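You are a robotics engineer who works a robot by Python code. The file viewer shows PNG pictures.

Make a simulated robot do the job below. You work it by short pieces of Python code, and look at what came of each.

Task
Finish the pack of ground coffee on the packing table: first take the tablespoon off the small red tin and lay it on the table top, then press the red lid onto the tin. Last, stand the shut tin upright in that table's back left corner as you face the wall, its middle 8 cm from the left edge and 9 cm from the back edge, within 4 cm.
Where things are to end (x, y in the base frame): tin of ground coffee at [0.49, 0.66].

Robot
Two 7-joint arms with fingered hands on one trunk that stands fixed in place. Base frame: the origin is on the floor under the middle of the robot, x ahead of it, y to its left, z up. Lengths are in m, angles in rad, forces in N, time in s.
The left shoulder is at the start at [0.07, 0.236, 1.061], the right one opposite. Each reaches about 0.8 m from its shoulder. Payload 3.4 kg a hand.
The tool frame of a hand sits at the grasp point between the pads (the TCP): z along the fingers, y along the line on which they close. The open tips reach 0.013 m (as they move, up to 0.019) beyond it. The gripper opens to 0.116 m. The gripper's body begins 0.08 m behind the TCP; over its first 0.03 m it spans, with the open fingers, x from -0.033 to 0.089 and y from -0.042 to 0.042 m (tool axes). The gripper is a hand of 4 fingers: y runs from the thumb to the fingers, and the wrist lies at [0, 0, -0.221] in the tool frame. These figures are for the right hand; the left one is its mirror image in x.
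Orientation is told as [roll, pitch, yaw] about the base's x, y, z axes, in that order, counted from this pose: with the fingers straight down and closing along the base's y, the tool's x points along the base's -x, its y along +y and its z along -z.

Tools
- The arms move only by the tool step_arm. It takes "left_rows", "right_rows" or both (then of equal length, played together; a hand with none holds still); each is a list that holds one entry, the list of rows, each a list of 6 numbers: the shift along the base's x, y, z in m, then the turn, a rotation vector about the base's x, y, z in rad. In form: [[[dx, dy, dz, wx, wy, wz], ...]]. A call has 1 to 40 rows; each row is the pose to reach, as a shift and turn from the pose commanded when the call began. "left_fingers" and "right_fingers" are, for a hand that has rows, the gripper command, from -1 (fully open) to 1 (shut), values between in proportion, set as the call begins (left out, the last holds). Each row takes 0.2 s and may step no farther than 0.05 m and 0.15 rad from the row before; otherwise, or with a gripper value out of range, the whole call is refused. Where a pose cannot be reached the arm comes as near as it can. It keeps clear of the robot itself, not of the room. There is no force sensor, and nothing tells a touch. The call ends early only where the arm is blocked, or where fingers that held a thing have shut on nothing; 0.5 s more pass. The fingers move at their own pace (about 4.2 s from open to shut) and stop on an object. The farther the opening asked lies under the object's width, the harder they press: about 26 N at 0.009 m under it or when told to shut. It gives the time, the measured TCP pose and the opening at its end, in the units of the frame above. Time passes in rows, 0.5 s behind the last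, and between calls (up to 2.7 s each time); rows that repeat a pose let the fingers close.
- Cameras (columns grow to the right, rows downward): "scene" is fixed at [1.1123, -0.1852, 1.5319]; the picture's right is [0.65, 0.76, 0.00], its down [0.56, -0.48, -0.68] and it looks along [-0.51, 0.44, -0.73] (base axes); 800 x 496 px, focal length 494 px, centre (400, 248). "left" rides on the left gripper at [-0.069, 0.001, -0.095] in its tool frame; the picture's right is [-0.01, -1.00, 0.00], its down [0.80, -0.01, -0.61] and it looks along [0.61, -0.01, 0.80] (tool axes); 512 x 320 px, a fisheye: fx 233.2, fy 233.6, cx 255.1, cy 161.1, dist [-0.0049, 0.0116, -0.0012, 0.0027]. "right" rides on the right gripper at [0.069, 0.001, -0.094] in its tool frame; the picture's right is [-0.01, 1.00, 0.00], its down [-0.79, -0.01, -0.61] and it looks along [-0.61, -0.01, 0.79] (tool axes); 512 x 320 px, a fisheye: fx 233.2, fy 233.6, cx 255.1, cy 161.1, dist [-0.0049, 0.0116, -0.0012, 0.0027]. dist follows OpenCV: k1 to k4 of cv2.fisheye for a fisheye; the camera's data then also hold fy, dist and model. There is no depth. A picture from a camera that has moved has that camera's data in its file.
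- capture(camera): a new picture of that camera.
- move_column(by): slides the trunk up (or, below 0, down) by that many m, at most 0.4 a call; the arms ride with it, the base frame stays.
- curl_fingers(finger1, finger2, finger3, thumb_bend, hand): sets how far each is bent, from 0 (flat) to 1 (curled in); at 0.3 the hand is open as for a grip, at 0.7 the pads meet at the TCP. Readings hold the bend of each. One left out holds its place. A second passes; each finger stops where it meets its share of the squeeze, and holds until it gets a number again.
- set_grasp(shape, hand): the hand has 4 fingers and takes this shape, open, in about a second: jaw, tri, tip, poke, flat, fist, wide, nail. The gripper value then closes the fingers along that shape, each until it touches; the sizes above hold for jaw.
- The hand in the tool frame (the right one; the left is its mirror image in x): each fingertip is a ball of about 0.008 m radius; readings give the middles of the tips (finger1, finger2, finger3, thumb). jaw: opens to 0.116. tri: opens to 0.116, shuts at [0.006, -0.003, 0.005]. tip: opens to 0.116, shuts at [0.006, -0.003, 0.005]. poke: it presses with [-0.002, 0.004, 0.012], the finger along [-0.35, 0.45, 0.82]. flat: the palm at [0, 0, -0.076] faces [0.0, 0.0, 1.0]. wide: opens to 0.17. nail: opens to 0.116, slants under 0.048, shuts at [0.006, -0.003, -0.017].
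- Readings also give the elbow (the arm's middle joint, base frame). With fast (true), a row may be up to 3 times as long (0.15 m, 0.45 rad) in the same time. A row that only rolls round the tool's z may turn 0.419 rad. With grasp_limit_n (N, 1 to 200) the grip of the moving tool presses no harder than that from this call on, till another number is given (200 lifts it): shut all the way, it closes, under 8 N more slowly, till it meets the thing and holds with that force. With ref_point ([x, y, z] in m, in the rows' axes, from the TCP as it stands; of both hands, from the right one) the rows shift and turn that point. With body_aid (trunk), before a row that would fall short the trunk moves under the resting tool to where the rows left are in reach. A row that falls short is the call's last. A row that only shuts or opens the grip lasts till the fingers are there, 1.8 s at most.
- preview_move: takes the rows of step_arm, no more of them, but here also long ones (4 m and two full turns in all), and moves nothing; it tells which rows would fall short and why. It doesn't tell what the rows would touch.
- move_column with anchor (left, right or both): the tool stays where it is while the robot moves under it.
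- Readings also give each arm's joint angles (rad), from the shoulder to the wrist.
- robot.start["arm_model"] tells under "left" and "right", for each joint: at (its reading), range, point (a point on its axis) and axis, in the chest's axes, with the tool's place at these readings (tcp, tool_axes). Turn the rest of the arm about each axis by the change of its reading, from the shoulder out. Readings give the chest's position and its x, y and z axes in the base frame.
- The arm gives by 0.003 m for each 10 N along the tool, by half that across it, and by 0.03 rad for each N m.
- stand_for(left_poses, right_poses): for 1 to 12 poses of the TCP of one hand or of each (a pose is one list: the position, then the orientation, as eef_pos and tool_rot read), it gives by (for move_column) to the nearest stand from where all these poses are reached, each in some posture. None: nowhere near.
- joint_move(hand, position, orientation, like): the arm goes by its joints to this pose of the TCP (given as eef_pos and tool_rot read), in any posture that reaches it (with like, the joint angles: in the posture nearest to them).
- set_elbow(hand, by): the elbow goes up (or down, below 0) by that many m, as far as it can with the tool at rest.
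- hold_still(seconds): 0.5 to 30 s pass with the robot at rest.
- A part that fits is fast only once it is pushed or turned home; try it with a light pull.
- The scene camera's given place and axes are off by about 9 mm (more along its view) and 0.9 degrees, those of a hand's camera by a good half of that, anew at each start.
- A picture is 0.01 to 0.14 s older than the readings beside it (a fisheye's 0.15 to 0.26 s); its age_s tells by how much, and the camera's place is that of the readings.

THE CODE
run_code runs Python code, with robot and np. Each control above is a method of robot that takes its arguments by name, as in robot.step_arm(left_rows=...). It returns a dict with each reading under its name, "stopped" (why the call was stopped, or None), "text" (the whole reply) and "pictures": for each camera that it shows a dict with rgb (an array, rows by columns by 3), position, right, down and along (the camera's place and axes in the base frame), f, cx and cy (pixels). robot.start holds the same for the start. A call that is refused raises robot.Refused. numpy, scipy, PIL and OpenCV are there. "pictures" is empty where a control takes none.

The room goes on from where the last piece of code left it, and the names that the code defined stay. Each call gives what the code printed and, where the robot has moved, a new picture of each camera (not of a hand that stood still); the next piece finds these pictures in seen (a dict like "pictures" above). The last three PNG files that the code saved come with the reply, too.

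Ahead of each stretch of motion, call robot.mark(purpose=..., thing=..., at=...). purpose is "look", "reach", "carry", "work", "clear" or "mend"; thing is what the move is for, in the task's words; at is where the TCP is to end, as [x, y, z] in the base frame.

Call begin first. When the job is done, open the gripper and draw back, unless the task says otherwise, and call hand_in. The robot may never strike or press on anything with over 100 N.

Request:
begin()

```text
The code runs in /workdir/runs/start0.
t: 0.0
left_eef_pos: [0.3069, 0.4677, 1.0354]
left_tool_rot: [0.0, 0.001, 0.001]
left_width: 0.1158
left_shape: jaw
left_bend: [0.3, 0.3, 0.3, 0.3]
left_fingertips: [[-0.0193, 0.0654, 0.0047], [0.0189, 0.066, 0.0048], [0.0187, -0.066, 0.0056], [-0.0185, -0.0653, 0.0054]]
left_joint angles: [0.588, 2.222, -0.354, 1.899, 2.182, -1.682, 1.628]
left_elbow: [0.0052, 0.4581, 1.2052]
right_eef_pos: [0.4573, 0.0366, 0.9679]
right_tool_rot: [-0.001, 0.002, 0.0]
right_width: 0.1159
right_shape: jaw
right_bend: [0.3, 0.3, 0.3, 0.3]
right_fingertips: [[0.0188, 0.0666, 0.0051], [-0.0192, 0.0659, 0.005], [-0.0194, -0.0668, 0.0049], [0.0195, -0.0654, 0.0048]]
right_joint angles: [1.538, 0.033, -1.107, 1.335, 1.419, -2.011, -0.311]
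right_elbow: [0.3457, -0.219, 1.0675]
trunk travel left (down, up): [-0.568, 0.372]
chest position: [0.0023, 0.0014, 1.0614]
chest axes: [[1.0, 0.0004, -0.002], [-0.0004, 1.0, -0.0017], [0.002, 0.0017, 1.0]]
at 0 s; pictures: scene, right, left
```

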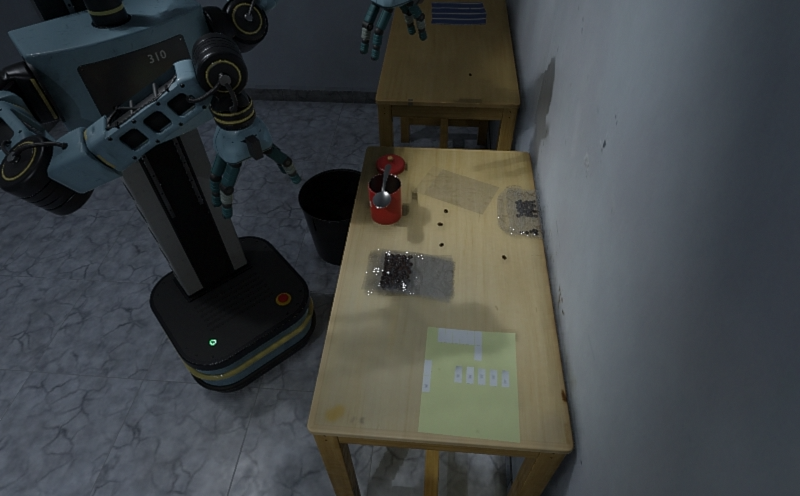

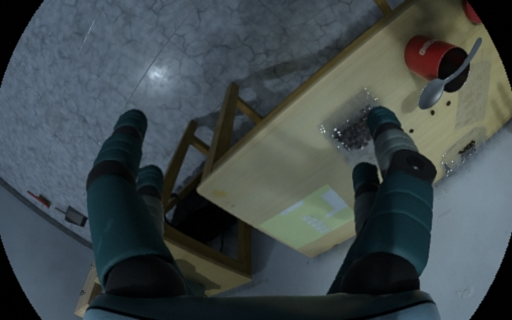

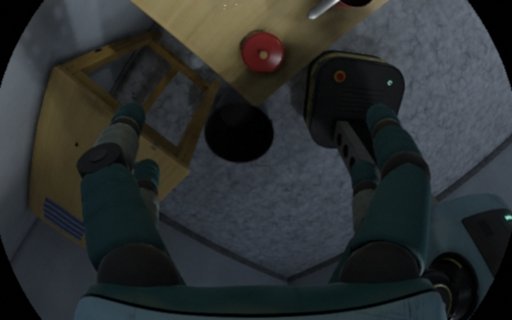

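```python
import numpy as np, cv2
from PIL import Image
s=robot.start
print(s.keys())
for k,v in s['pictures'].items():
    print(k,{a:(b if a!='rgb' else b.shape) for a,b in v.items()})
print(s['arm_model'])
def crop(p,box,sc,name,gain=1.0):
    im=p['rgb'] if isinstance(p,dict) else p
    x0,y0,x1,y1=box
    c=im[y0:y1,x0:x1].astype(float)
    c=255*(np.clip(c*gain/255,0,1))
    c=cv2.resize(c.astype(np.uint8),None,fx=sc,fy=sc,interpolation=cv2.INTER_CUBIC)
    Image.fromarray(c).save(name)
P0=s['pictures']
crop(P0['scene'],(345,135,465,235),9,'a.png',1.6)
crop(P0['right'],(380,0,512,130),8,'b.png',1.6)
crop(P0['left'],(210,0,400,120),6,'c.png',1.8)
```

```text
dict_keys(['stopped', 'text', 't', 'left_eef_pos', 'left_tool_rot', 'left_width', 'left_shape', 'left_bend', 'left_fingertips', 'left_joint angles', 'left_elbow', 'right_eef_pos', 'right_tool_rot', 'right_width', 'right_shape', 'right_bend', 'right_fingertips', 'right_joint angles', 'right_elbow', 'trunk travel left (down, up)', 'chest position', 'chest axes', 'pictures', 'arm_model'])
scene {'position': array([ 1.1123, -0.1852,  1.5319]), 'right': array([0.6518, 0.7584, 0.    ]), 'down': array([ 0.5569, -0.4787, -0.6787]), 'along': array([-0.5147,  0.4424, -0.7344]), 'f': 493.8, 'cx': 400.0, 'cy': 248.0, 'age_s': 0.045, 'rgb': (496, 800, 3)}
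right {'position': array([0.3883, 0.0381, 1.0639]), 'right': array([ 0.0074,  1.    , -0.0036]), 'down': array([ 0.7958, -0.0036,  0.6055]), 'along': array([ 0.6054, -0.0073, -0.7959]), 'f': 233.2, 'cx': 255.1, 'cy': 161.1, 'fy': 233.6, 'dist': array([-0.0049,  0.0116, -0.0012,  0.0027]), 'model': 'fisheye', 'age_s': 0.229, 'rgb': (320, 512, 3)}
left {'position': array([0.377 , 0.467 , 1.1309]), 'right': array([ 9.1e-03, -1.0e+00,  1.0e-04]), 'down': array([-0.7941, -0.0071,  0.6078]), 'along': array([-0.6078, -0.0056, -0.7941]), 'f': 233.2, 'cx': 255.1, 'cy': 161.1, 'fy': 233.6, 'dist': array([-0.0049,  0.0116, -0.0012,  0.0027]), 'model': 'fisheye', 'age_s': 0.153, 'rgb': (320, 512, 3)}
{'left': {'at': [0.58835, 2.22233, -0.35378, 1.89944, 2.18253, -1.68302, 1.62857], 'range': [[-1.15192, 2.96706], [-0.40143, 2.56563], [-2.56563, 2.56563], [0.03491, 2.51327], [-2.86234, 2.86234], [-2.00713, 2.00713], [-3.00197, 3.00197]], 'point': [[0.0678, 0.1674, 0.0005], [0.0678, 0.2343, 0.0006], [0.0401, 0.2994, 0.0421], [0.0022, 0.4575, 0.1472], [0.098, 0.4754, 0.1748], [0.3027, 0.4634, 0.1985], [0.3029, 0.4636, 0.1435]], 'axis': [[0.0, -1.0, -0.0017], [0.8307, -0.0009, 0.5567], [0.3376, -0.7943, -0.5051], [0.1274, 0.5702, -0.8115], [-0.9917, 0.058, -0.1149], [-0.0581, -0.9983, -0.003], [-0.0032, -0.0028, 1.0]], 'slides': [False, False, False, False, False, False, False], 'tcp': [0.3034, 0.464, -0.0229], 'tool_axes': [[-1.0, 0.0004, -0.0032], [0.0004, 1.0, 0.0028], [0.0032, 0.0028, -1.0]]}, 'right': {'at': [1.53798, 0.03281, -1.10619, 1.33553, 1.41878, -2.01149, -0.31032], 'range': [[-1.15192, 2.96706], [-0.40143, 2.56563], [-2.56563, 2.56563], [0.03491, 2.51327], [-2.86234, 2.86234], [-2.00713, 2.00713], [-3.00197, 3.00197]], 'point': [[0.0678, -0.171, -0.0001], [0.0678, -0.2379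, -0.0002], [0.1498, -0.2406, -0.0027], [0.3423, -0.2213, 0.0043], [0.3965, -0.1446, 0.0421], [0.4533, 0.033, 0.1306], [0.4534, 0.0331, 0.0756]], 'axis': [[0.0, -1.0, -0.0017], [-0.0307, 0.0017, -0.9995], [0.999, -0.0328, -0.0308], [0.0128, -0.4493, 0.8933], [0.2748, 0.8605, 0.4289], [0.9523, -0.3052, 0.0023], [0.003, 0.0018, -1.0]], 'slides': [False, False, False, False, False, False, False], 'tcp': [0.4539, 0.0334, -0.0908], 'tool_axes': [[-1.0, -0.0001, -0.003], [-0.0001, 1.0, 0.0018], [0.003, 0.0018, -1.0]]}}
at 0 s; pictures: a.png, b.png, c.png
```

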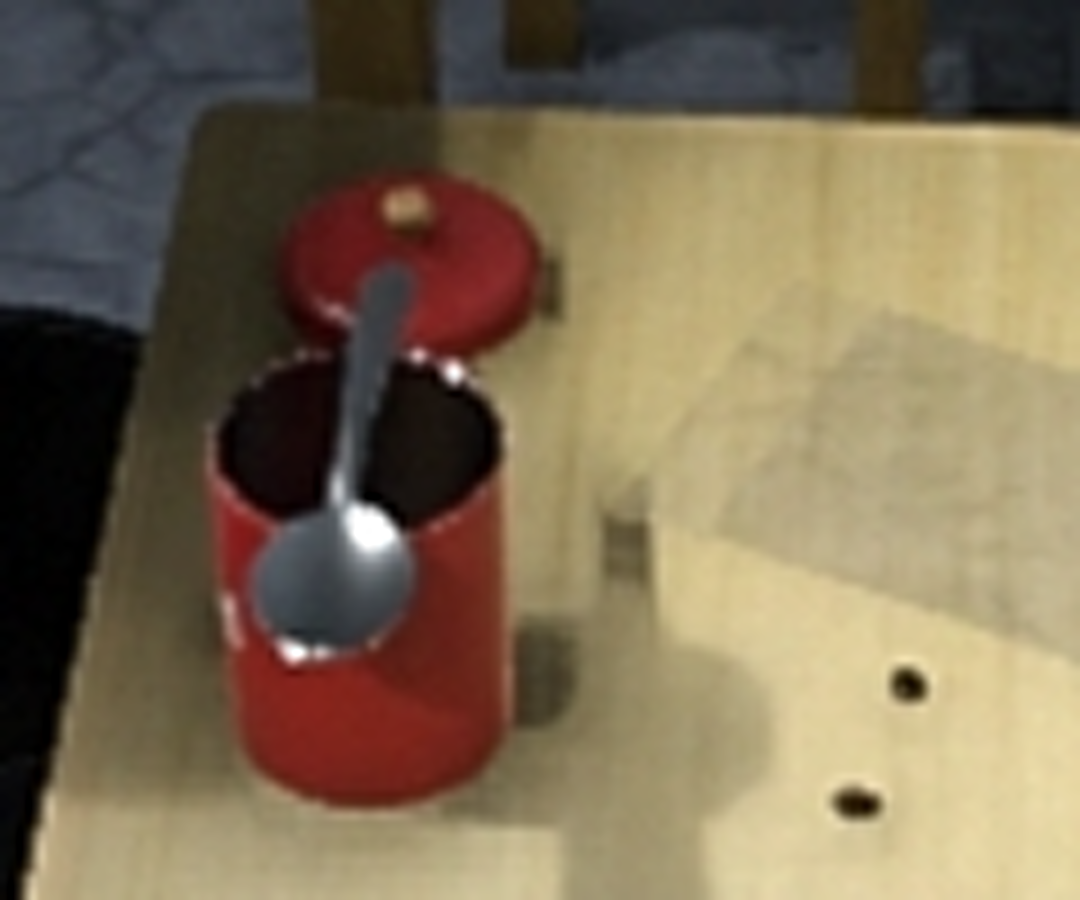

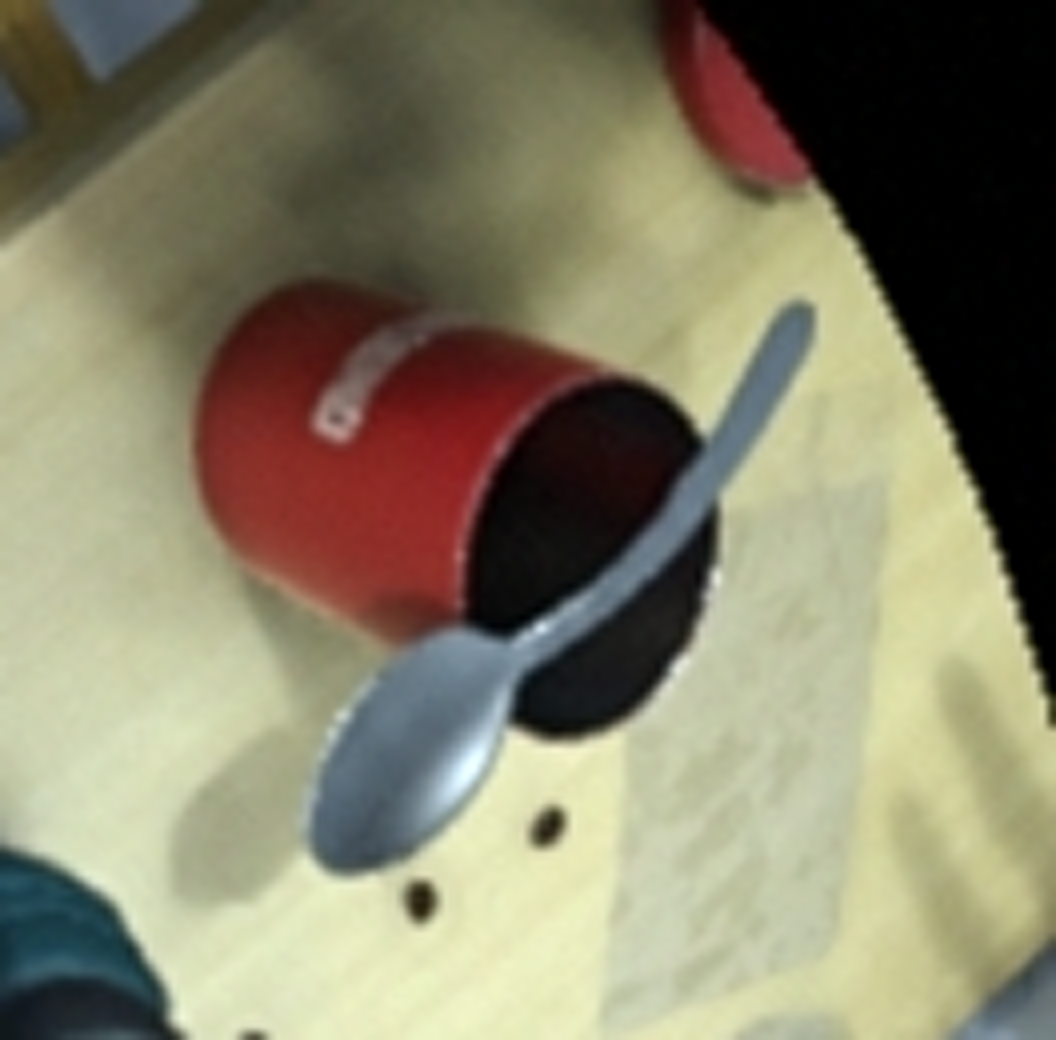

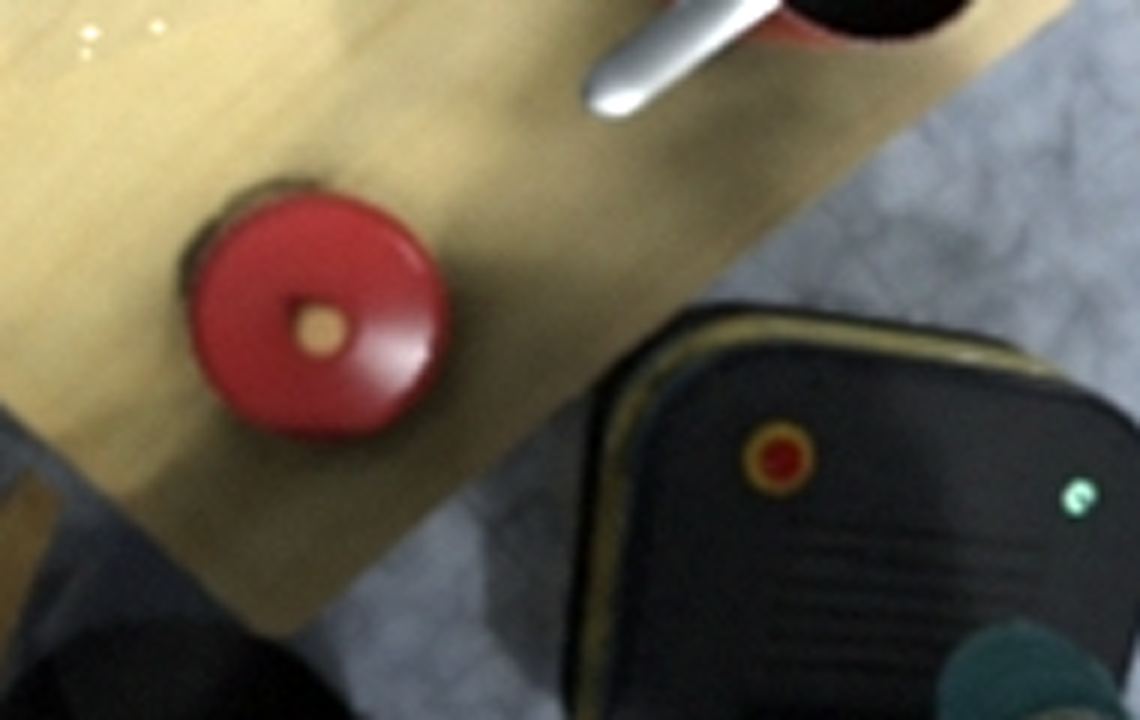

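```python
from scipy.spatial.transform import Rotation as Rot
from scipy.optimize import least_squares
np.set_printoptions(precision=4,suppress=True,linewidth=160)
def camR(p): return np.stack([p['right'],p['down'],p['along']],1)
def ray(p,u,v):
    if p.get('model')=='fisheye':
        x=(u-p['cx'])/p['f']; y=(v-p['cy'])/p['fy']
        td=np.hypot(x,y); th=td; k=p['dist']
        for i in range(20):
            th=td/(1+k[0]*th**2+k[1]*th**4+k[2]*th**6+k[3]*th**8)
        d=np.array([np.sin(th)*x/max(td,1e-9),np.sin(th)*y/max(td,1e-9),np.cos(th)])
    else:
        d=np.array([(u-p['cx'])/p['f'],(v-p['cy'])/p['f'],1.]); d/=np.linalg.norm(d)
    d=camR(p)@d
    return np.array(p['position'],float),d/np.linalg.norm(d)
def proj(p,X):
    X=np.atleast_2d(X); c=(X-p['position'])@camR(p)
    if p.get('model')=='fisheye':
        r=np.hypot(c[:,0],c[:,1]); th=np.arctan2(r,c[:,2]); k=p['dist']
        td=th*(1+k[0]*th**2+k[1]*th**4+k[2]*th**6+k[3]*th**8)
        o=np.stack([p['cx']+p['f']*td*c[:,0]/r,p['cy']+p['fy']*td*c[:,1]/r],1)
    else:
        o=np.stack([p['cx']+p['f']*c[:,0]/c[:,2],p['cy']+p['f']*c[:,1]/c[:,2]],1)
    return o
def onz(p,u,v,z):
    o,d=ray(p,u,v); return o+d*(z-o[2])/d[2]
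def tri(obs):
    A=np.zeros((3,3));b=np.zeros(3);rs=[ray(*o) for o in obs]
    for o,d in rs:
        M=np.eye(3)-np.outer(d,d);A+=M;b+=M@o
    X=np.linalg.solve(A,b)
    return X,[round(float(np.linalg.norm(np.cross(X-o,d))),4) for o,d in rs]
S,R_,L_=P0['scene'],P0['right'],P0['left']
def a(x,y): return (S,345+x/9-0.5,135+y/9-0.5)
def b(x,y): return (R_,380+x/8-0.5,y/8-0.5)
def c(x,y): return (L_,210+x/6-0.5,y/6-0.5)
print('knob',tri([a(406,205),c(321,331)]))
print('spoon end',tri([a(395,263),b(803,300),c(592,106)]))
print('spoon tip',tri([a(318,657),b(328,868)]))
print('corner',tri([a(200,100),c(280,642)]))
print('bean1',tri([a(908,685),b(547,826)]))
print('bean2',tri([a(857,803),b(421,901)]))
print('corner FR',tri([(S,307,431),(R_,196,190)]))
crop(S,(280,120,600,496),4,'a.png',1.5)
crop(R_,(0,0,512,320),3,'b.png',1.5)
crop(L_,(0,0,512,320),3,'c.png',1.8)
```

```text
knob (array([0.3095, 0.4595, 0.7627]), [0.008, 0.008])
spoon end (array([0.368 , 0.3993, 0.788 ]), [0.0193, 0.0155, 0.0065])
spoon tip (array([0.4925, 0.2835, 0.8067]), [0.0108, 0.0108])
corner (array([0.2078, 0.4668, 0.7407]), [0.0055, 0.0055])
bean1 (array([0.5155, 0.466 , 0.6967]), [0.0155, 0.0155])
bean2 (array([0.5412, 0.4211, 0.701 ]), [0.0148, 0.0148])
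corner FR (array([ 0.7465, -0.0898,  0.7014]), [0.0079, 0.0079])
at 0 s; pictures: a.png, b.png, c.png
```

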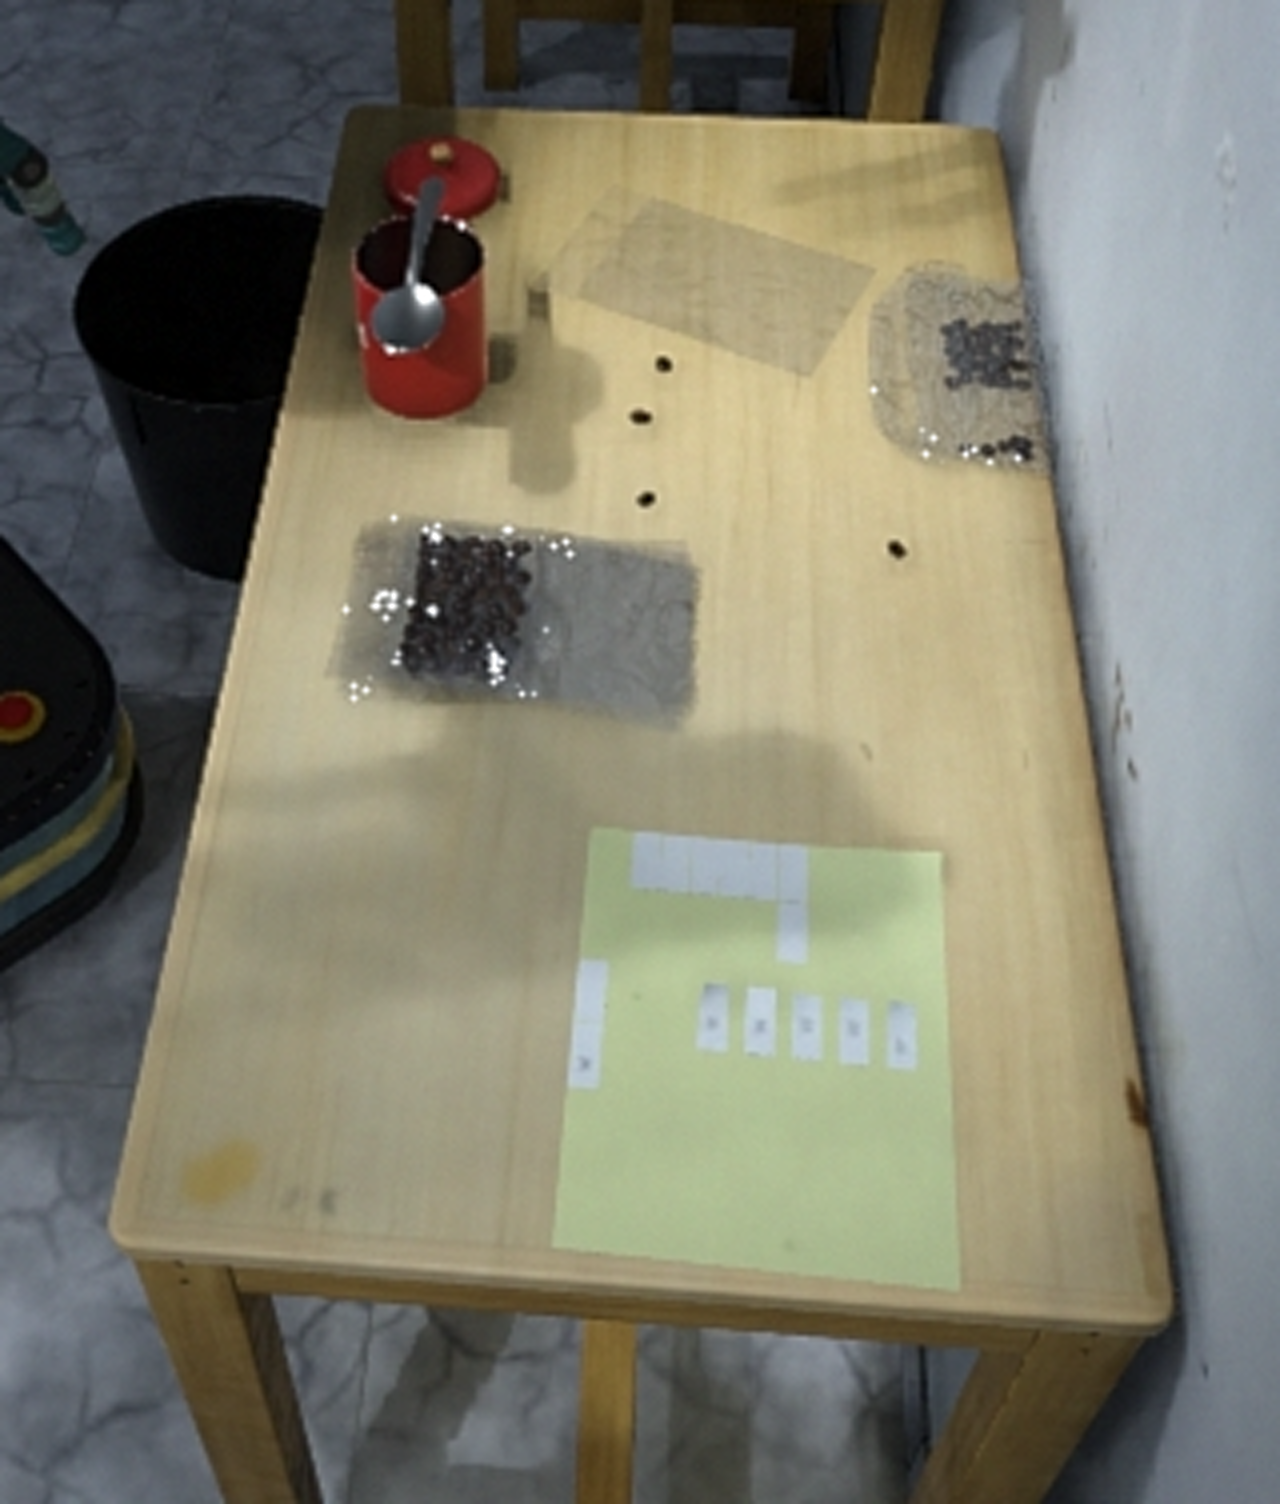

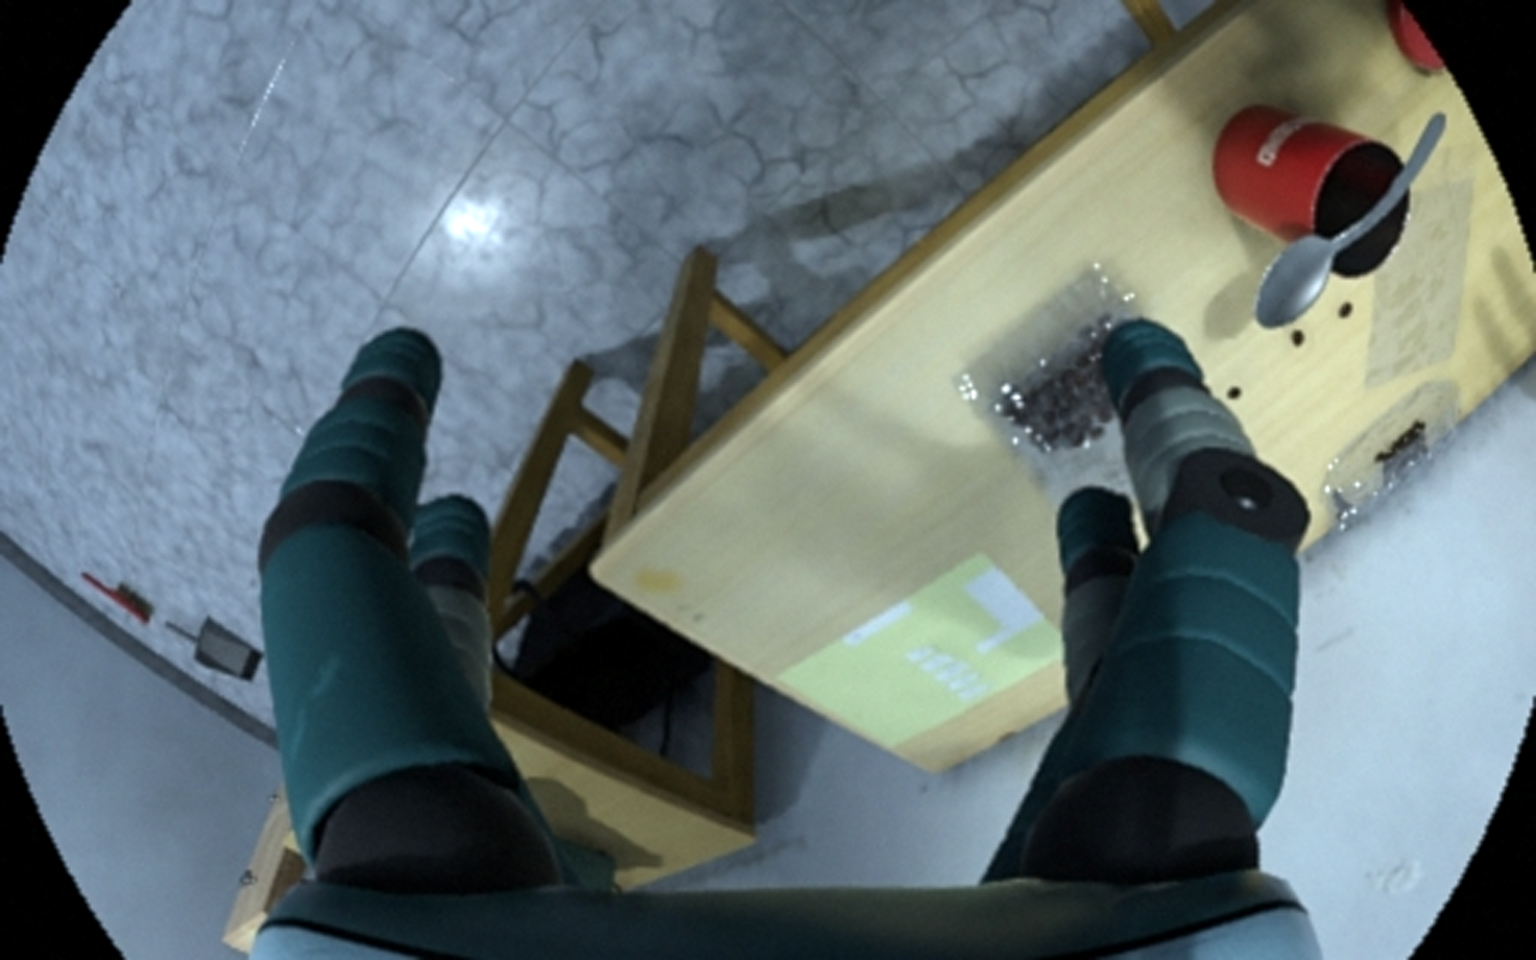

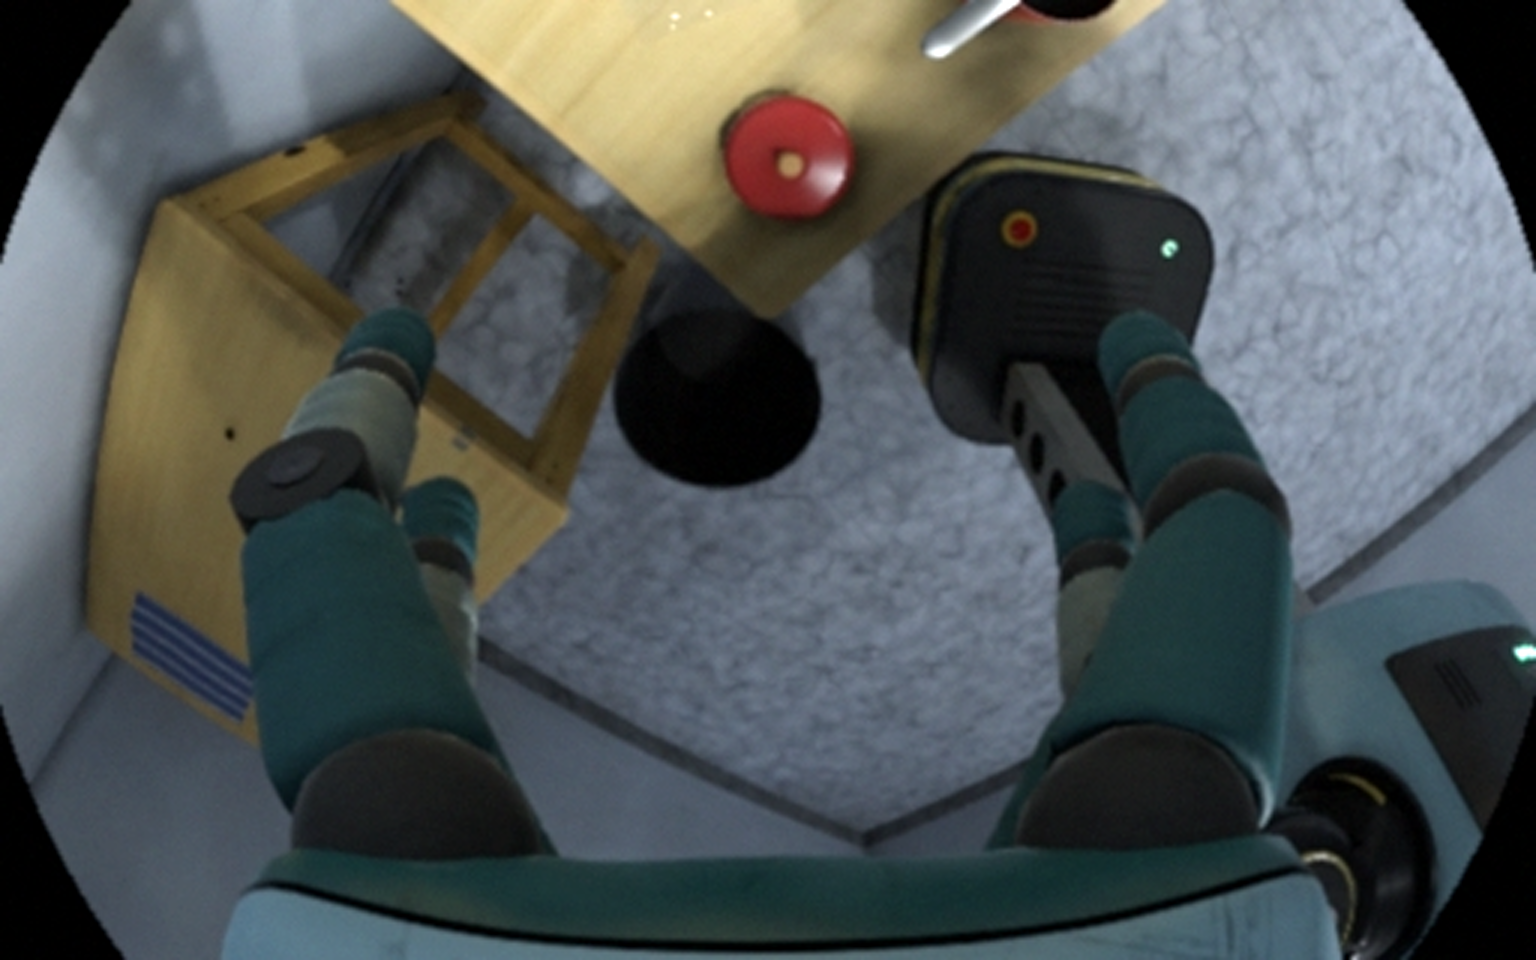

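```python
R0=np.diag([-1.,1,-1])
def toolR(rpy): return Rot.from_euler('xyz',rpy).as_matrix()@R0
def tips(r,h): return np.array(r[h+'_eef_pos'])+np.array(r[h+'_fingertips'])@toolR(r[h+'_tool_rot']).T
def overlay(p,box,sc,name,pts=(),curves=(),gain=1.6,gamma=1.0,grid=0,cam=None):
    cam=cam or p
    x0,y0,x1,y1=box
    c=p['rgb'][y0:y1,x0:x1].astype(float)
    c=255*(np.clip(c*gain/255,0,1))**gamma
    c=np.ascontiguousarray(cv2.resize(c.astype(np.uint8),None,fx=sc,fy=sc,interpolation=cv2.INTER_CUBIC))
    f=lambda uv:((uv-[x0,y0]+0.5)*sc-0.5)
    for X in pts:
        uv=f(proj(cam,X)[0]); cv2.drawMarker(c,(int(round(uv[0])),int(round(uv[1]))),(255,255,0),cv2.MARKER_CROSS,10,1)
    for C in curves:
        uv=f(proj(cam,C)); cv2.polylines(c,[np.round(uv*16).astype(np.int32)],False,(0,255,0),1,cv2.LINE_AA,4)
    if name: Image.fromarray(c).save(name)
    return c
def ball(p,X,r=0.008):
    d=X-p['position'];d/=np.linalg.norm(d);e=np.cross(d,[0.3,0.5,0.1]);e/=np.linalg.norm(e);g=np.cross(d,e)
    t=np.linspace(0,2*np.pi,40)[:,None];return X+r*(np.cos(t)*e+np.sin(t)*g)
tr,tl=tips(s,'right'),tips(s,'left')
print(proj(S,tr),proj(S,tl))
i1=overlay(S,(195,130,315,230),8,None,curves=[ball(S,x) for x in tr],gain=2.5)
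i2=overlay(S,(340,0,460,75),8,None,curves=[ball(S,x) for x in tl],gain=2.5)
Image.fromarray(np.vstack([i1,i2])).save('a.png')
overlay(R_,(80,80,440,240),4,'b.png',curves=[ball(R_,x) for x in tr],gain=2)
overlay(L_,(80,80,440,240),4,'c.png',curves=[ball(L_,x) for x in tl],gain=2.5)
```

```text
[[277.9999 177.7055]
 [288.9371 188.2608]
 [219.875  222.4609]
 [209.9216 209.7949]] [[414.6474  48.084 ]
 [403.5016  42.1157]
 [356.8279  60.7614]
 [367.8881  67.0065]]
at 0 s; pictures: a.png, b.png, c.png
```

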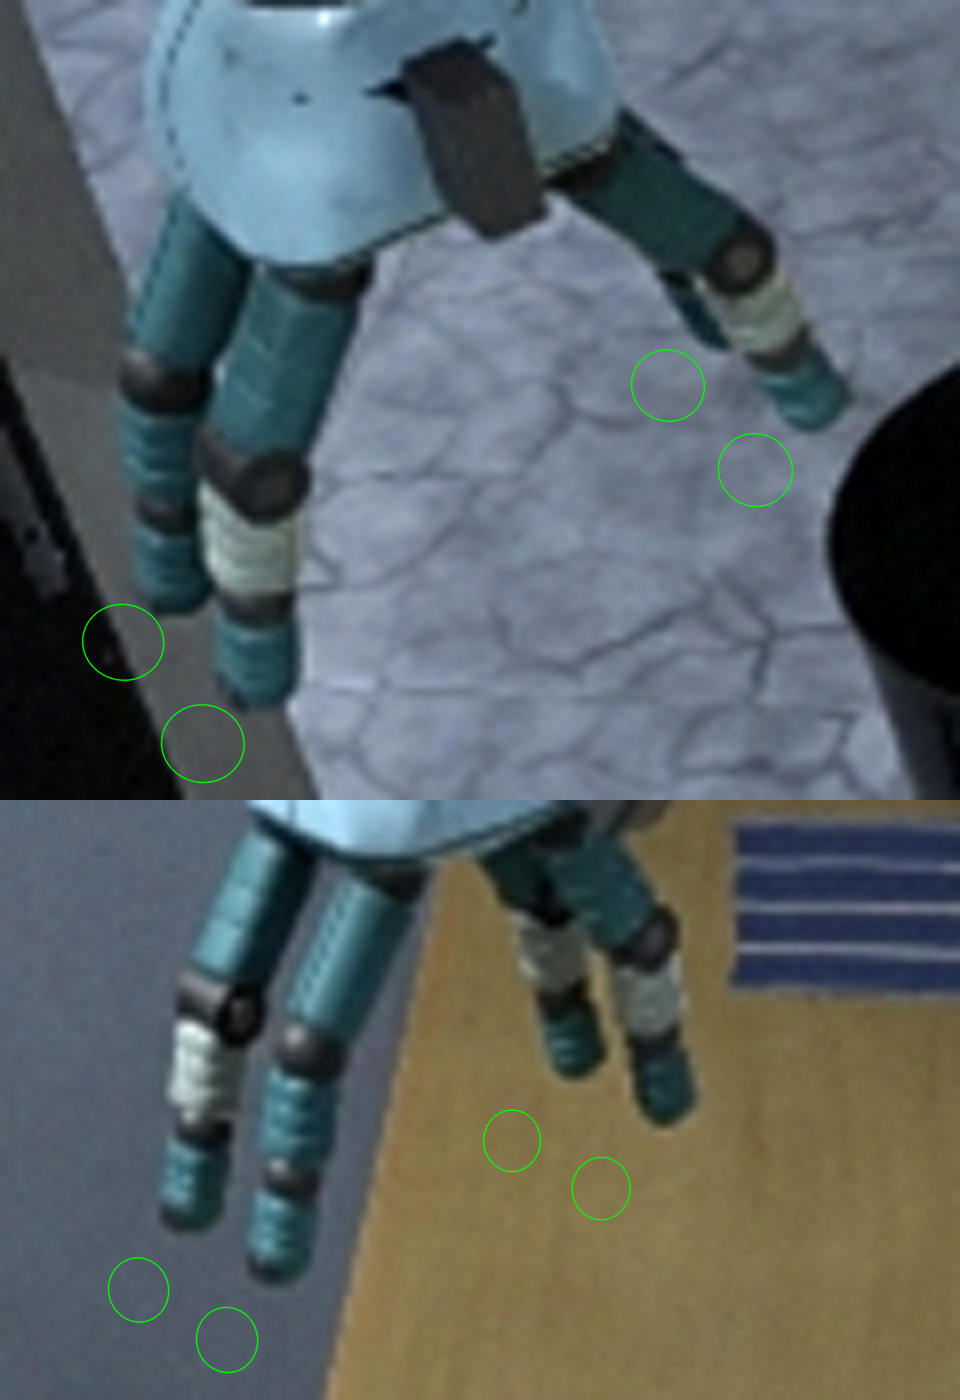

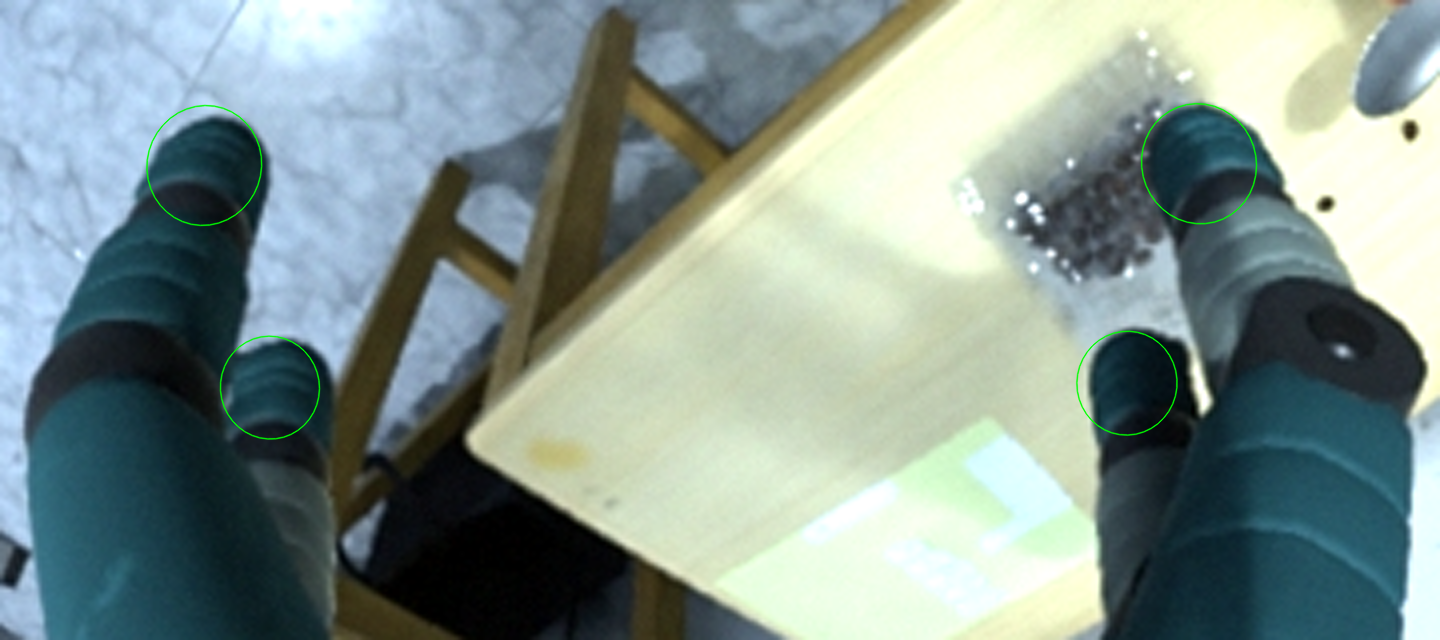

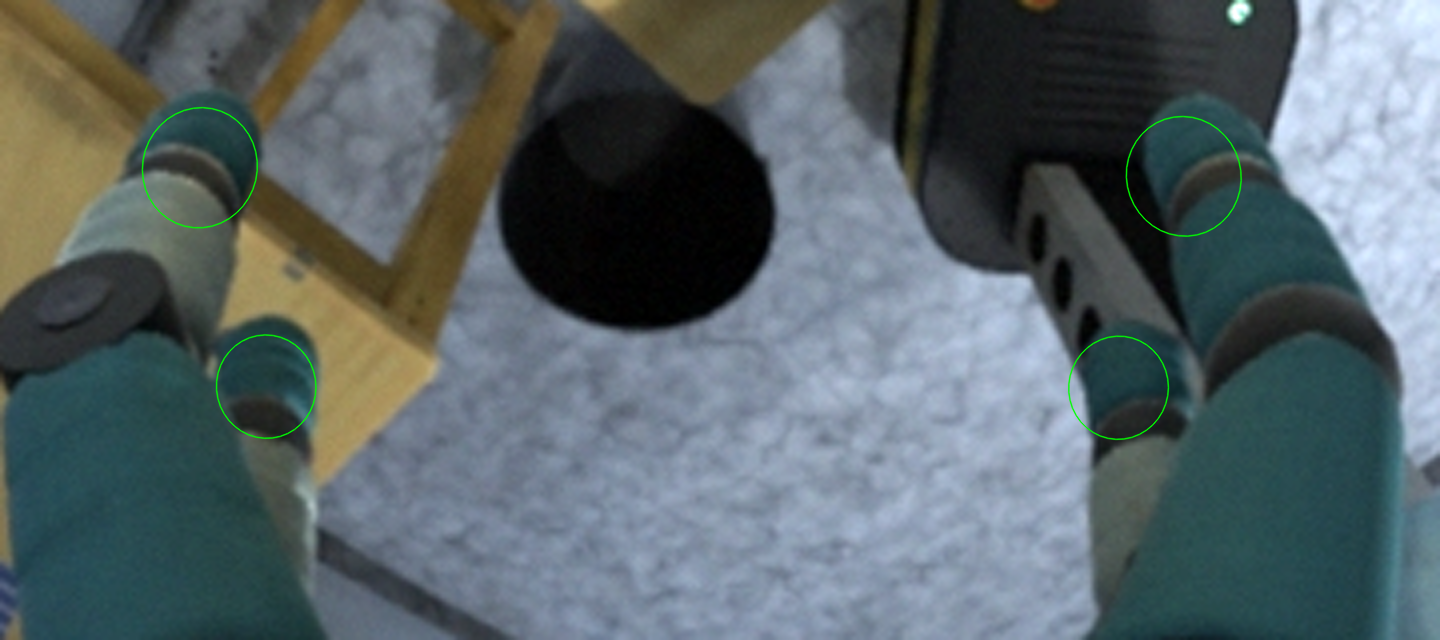

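```python
def blob(p,u,v,r=4,dark=True):
    g=p['rgb'].astype(float).mean(2);u0,v0=int(round(u)),int(round(v))
    w=g[v0-r:v0+r+1,u0-r:u0+r+1];bg=np.median(np.r_[w[0],w[-1],w[:,0],w[:,-1]])
    d=(bg-w) if dark else (w-bg); d=np.clip(d-0.25*d.max(),0,None)
    yy,xx=np.mgrid[-r:r+1,-r:r+1];return (round(u0+(d*xx).sum()/d.sum(),2),round(v0+(d*yy).sum()/d.sum(),2))
print([blob(S,*q) for q in [(445.5,210.5),(440,224),(441.5,244.5),(504,257)]])
print([blob(R_,*q) for q in [(448,103),(432,112),(411,131)]])
print(blob(S,213,342,5,False),blob(L_,389.5,82.5,5,False))
print(blob(S,470,74.5,3),blob(L_,76.5,144,4))
overlay(S,(300,315,580,465),5,'a.png',gain=1.5)
overlay(R_,(190,170,370,270),8,'b.png',gain=1.3)
i1=overlay(S,(365,0,535,120),6,None,gain=2.2);i2=overlay(L_,(20,50,200,260),4,None,gain=2.2)
W=np.zeros((840,1020+720,3),np.uint8);W[:720,:1020]=i1;W[:,1020:]=i2;Image.fromarray(W).save('c.png')
```

```text
[(np.float64(445.51), np.float64(210.67)), (np.float64(439.84), np.float64(223.94)), (np.float64(441.19), np.float64(244.4)), (np.float64(503.7), np.float64(256.94))]
[(np.float64(448.05), np.float64(102.98)), (np.float64(432.06), np.float64(112.07)), (np.float64(410.63), np.float64(130.93))]
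(np.float64(212.72), np.float64(341.88)) (np.float64(389.19), np.float64(82.24))
(np.float64(469.79), np.float64(74.29)) (np.float64(76.15), np.float64(144.2))
at 0 s; pictures: a.png, b.png, c.png
```

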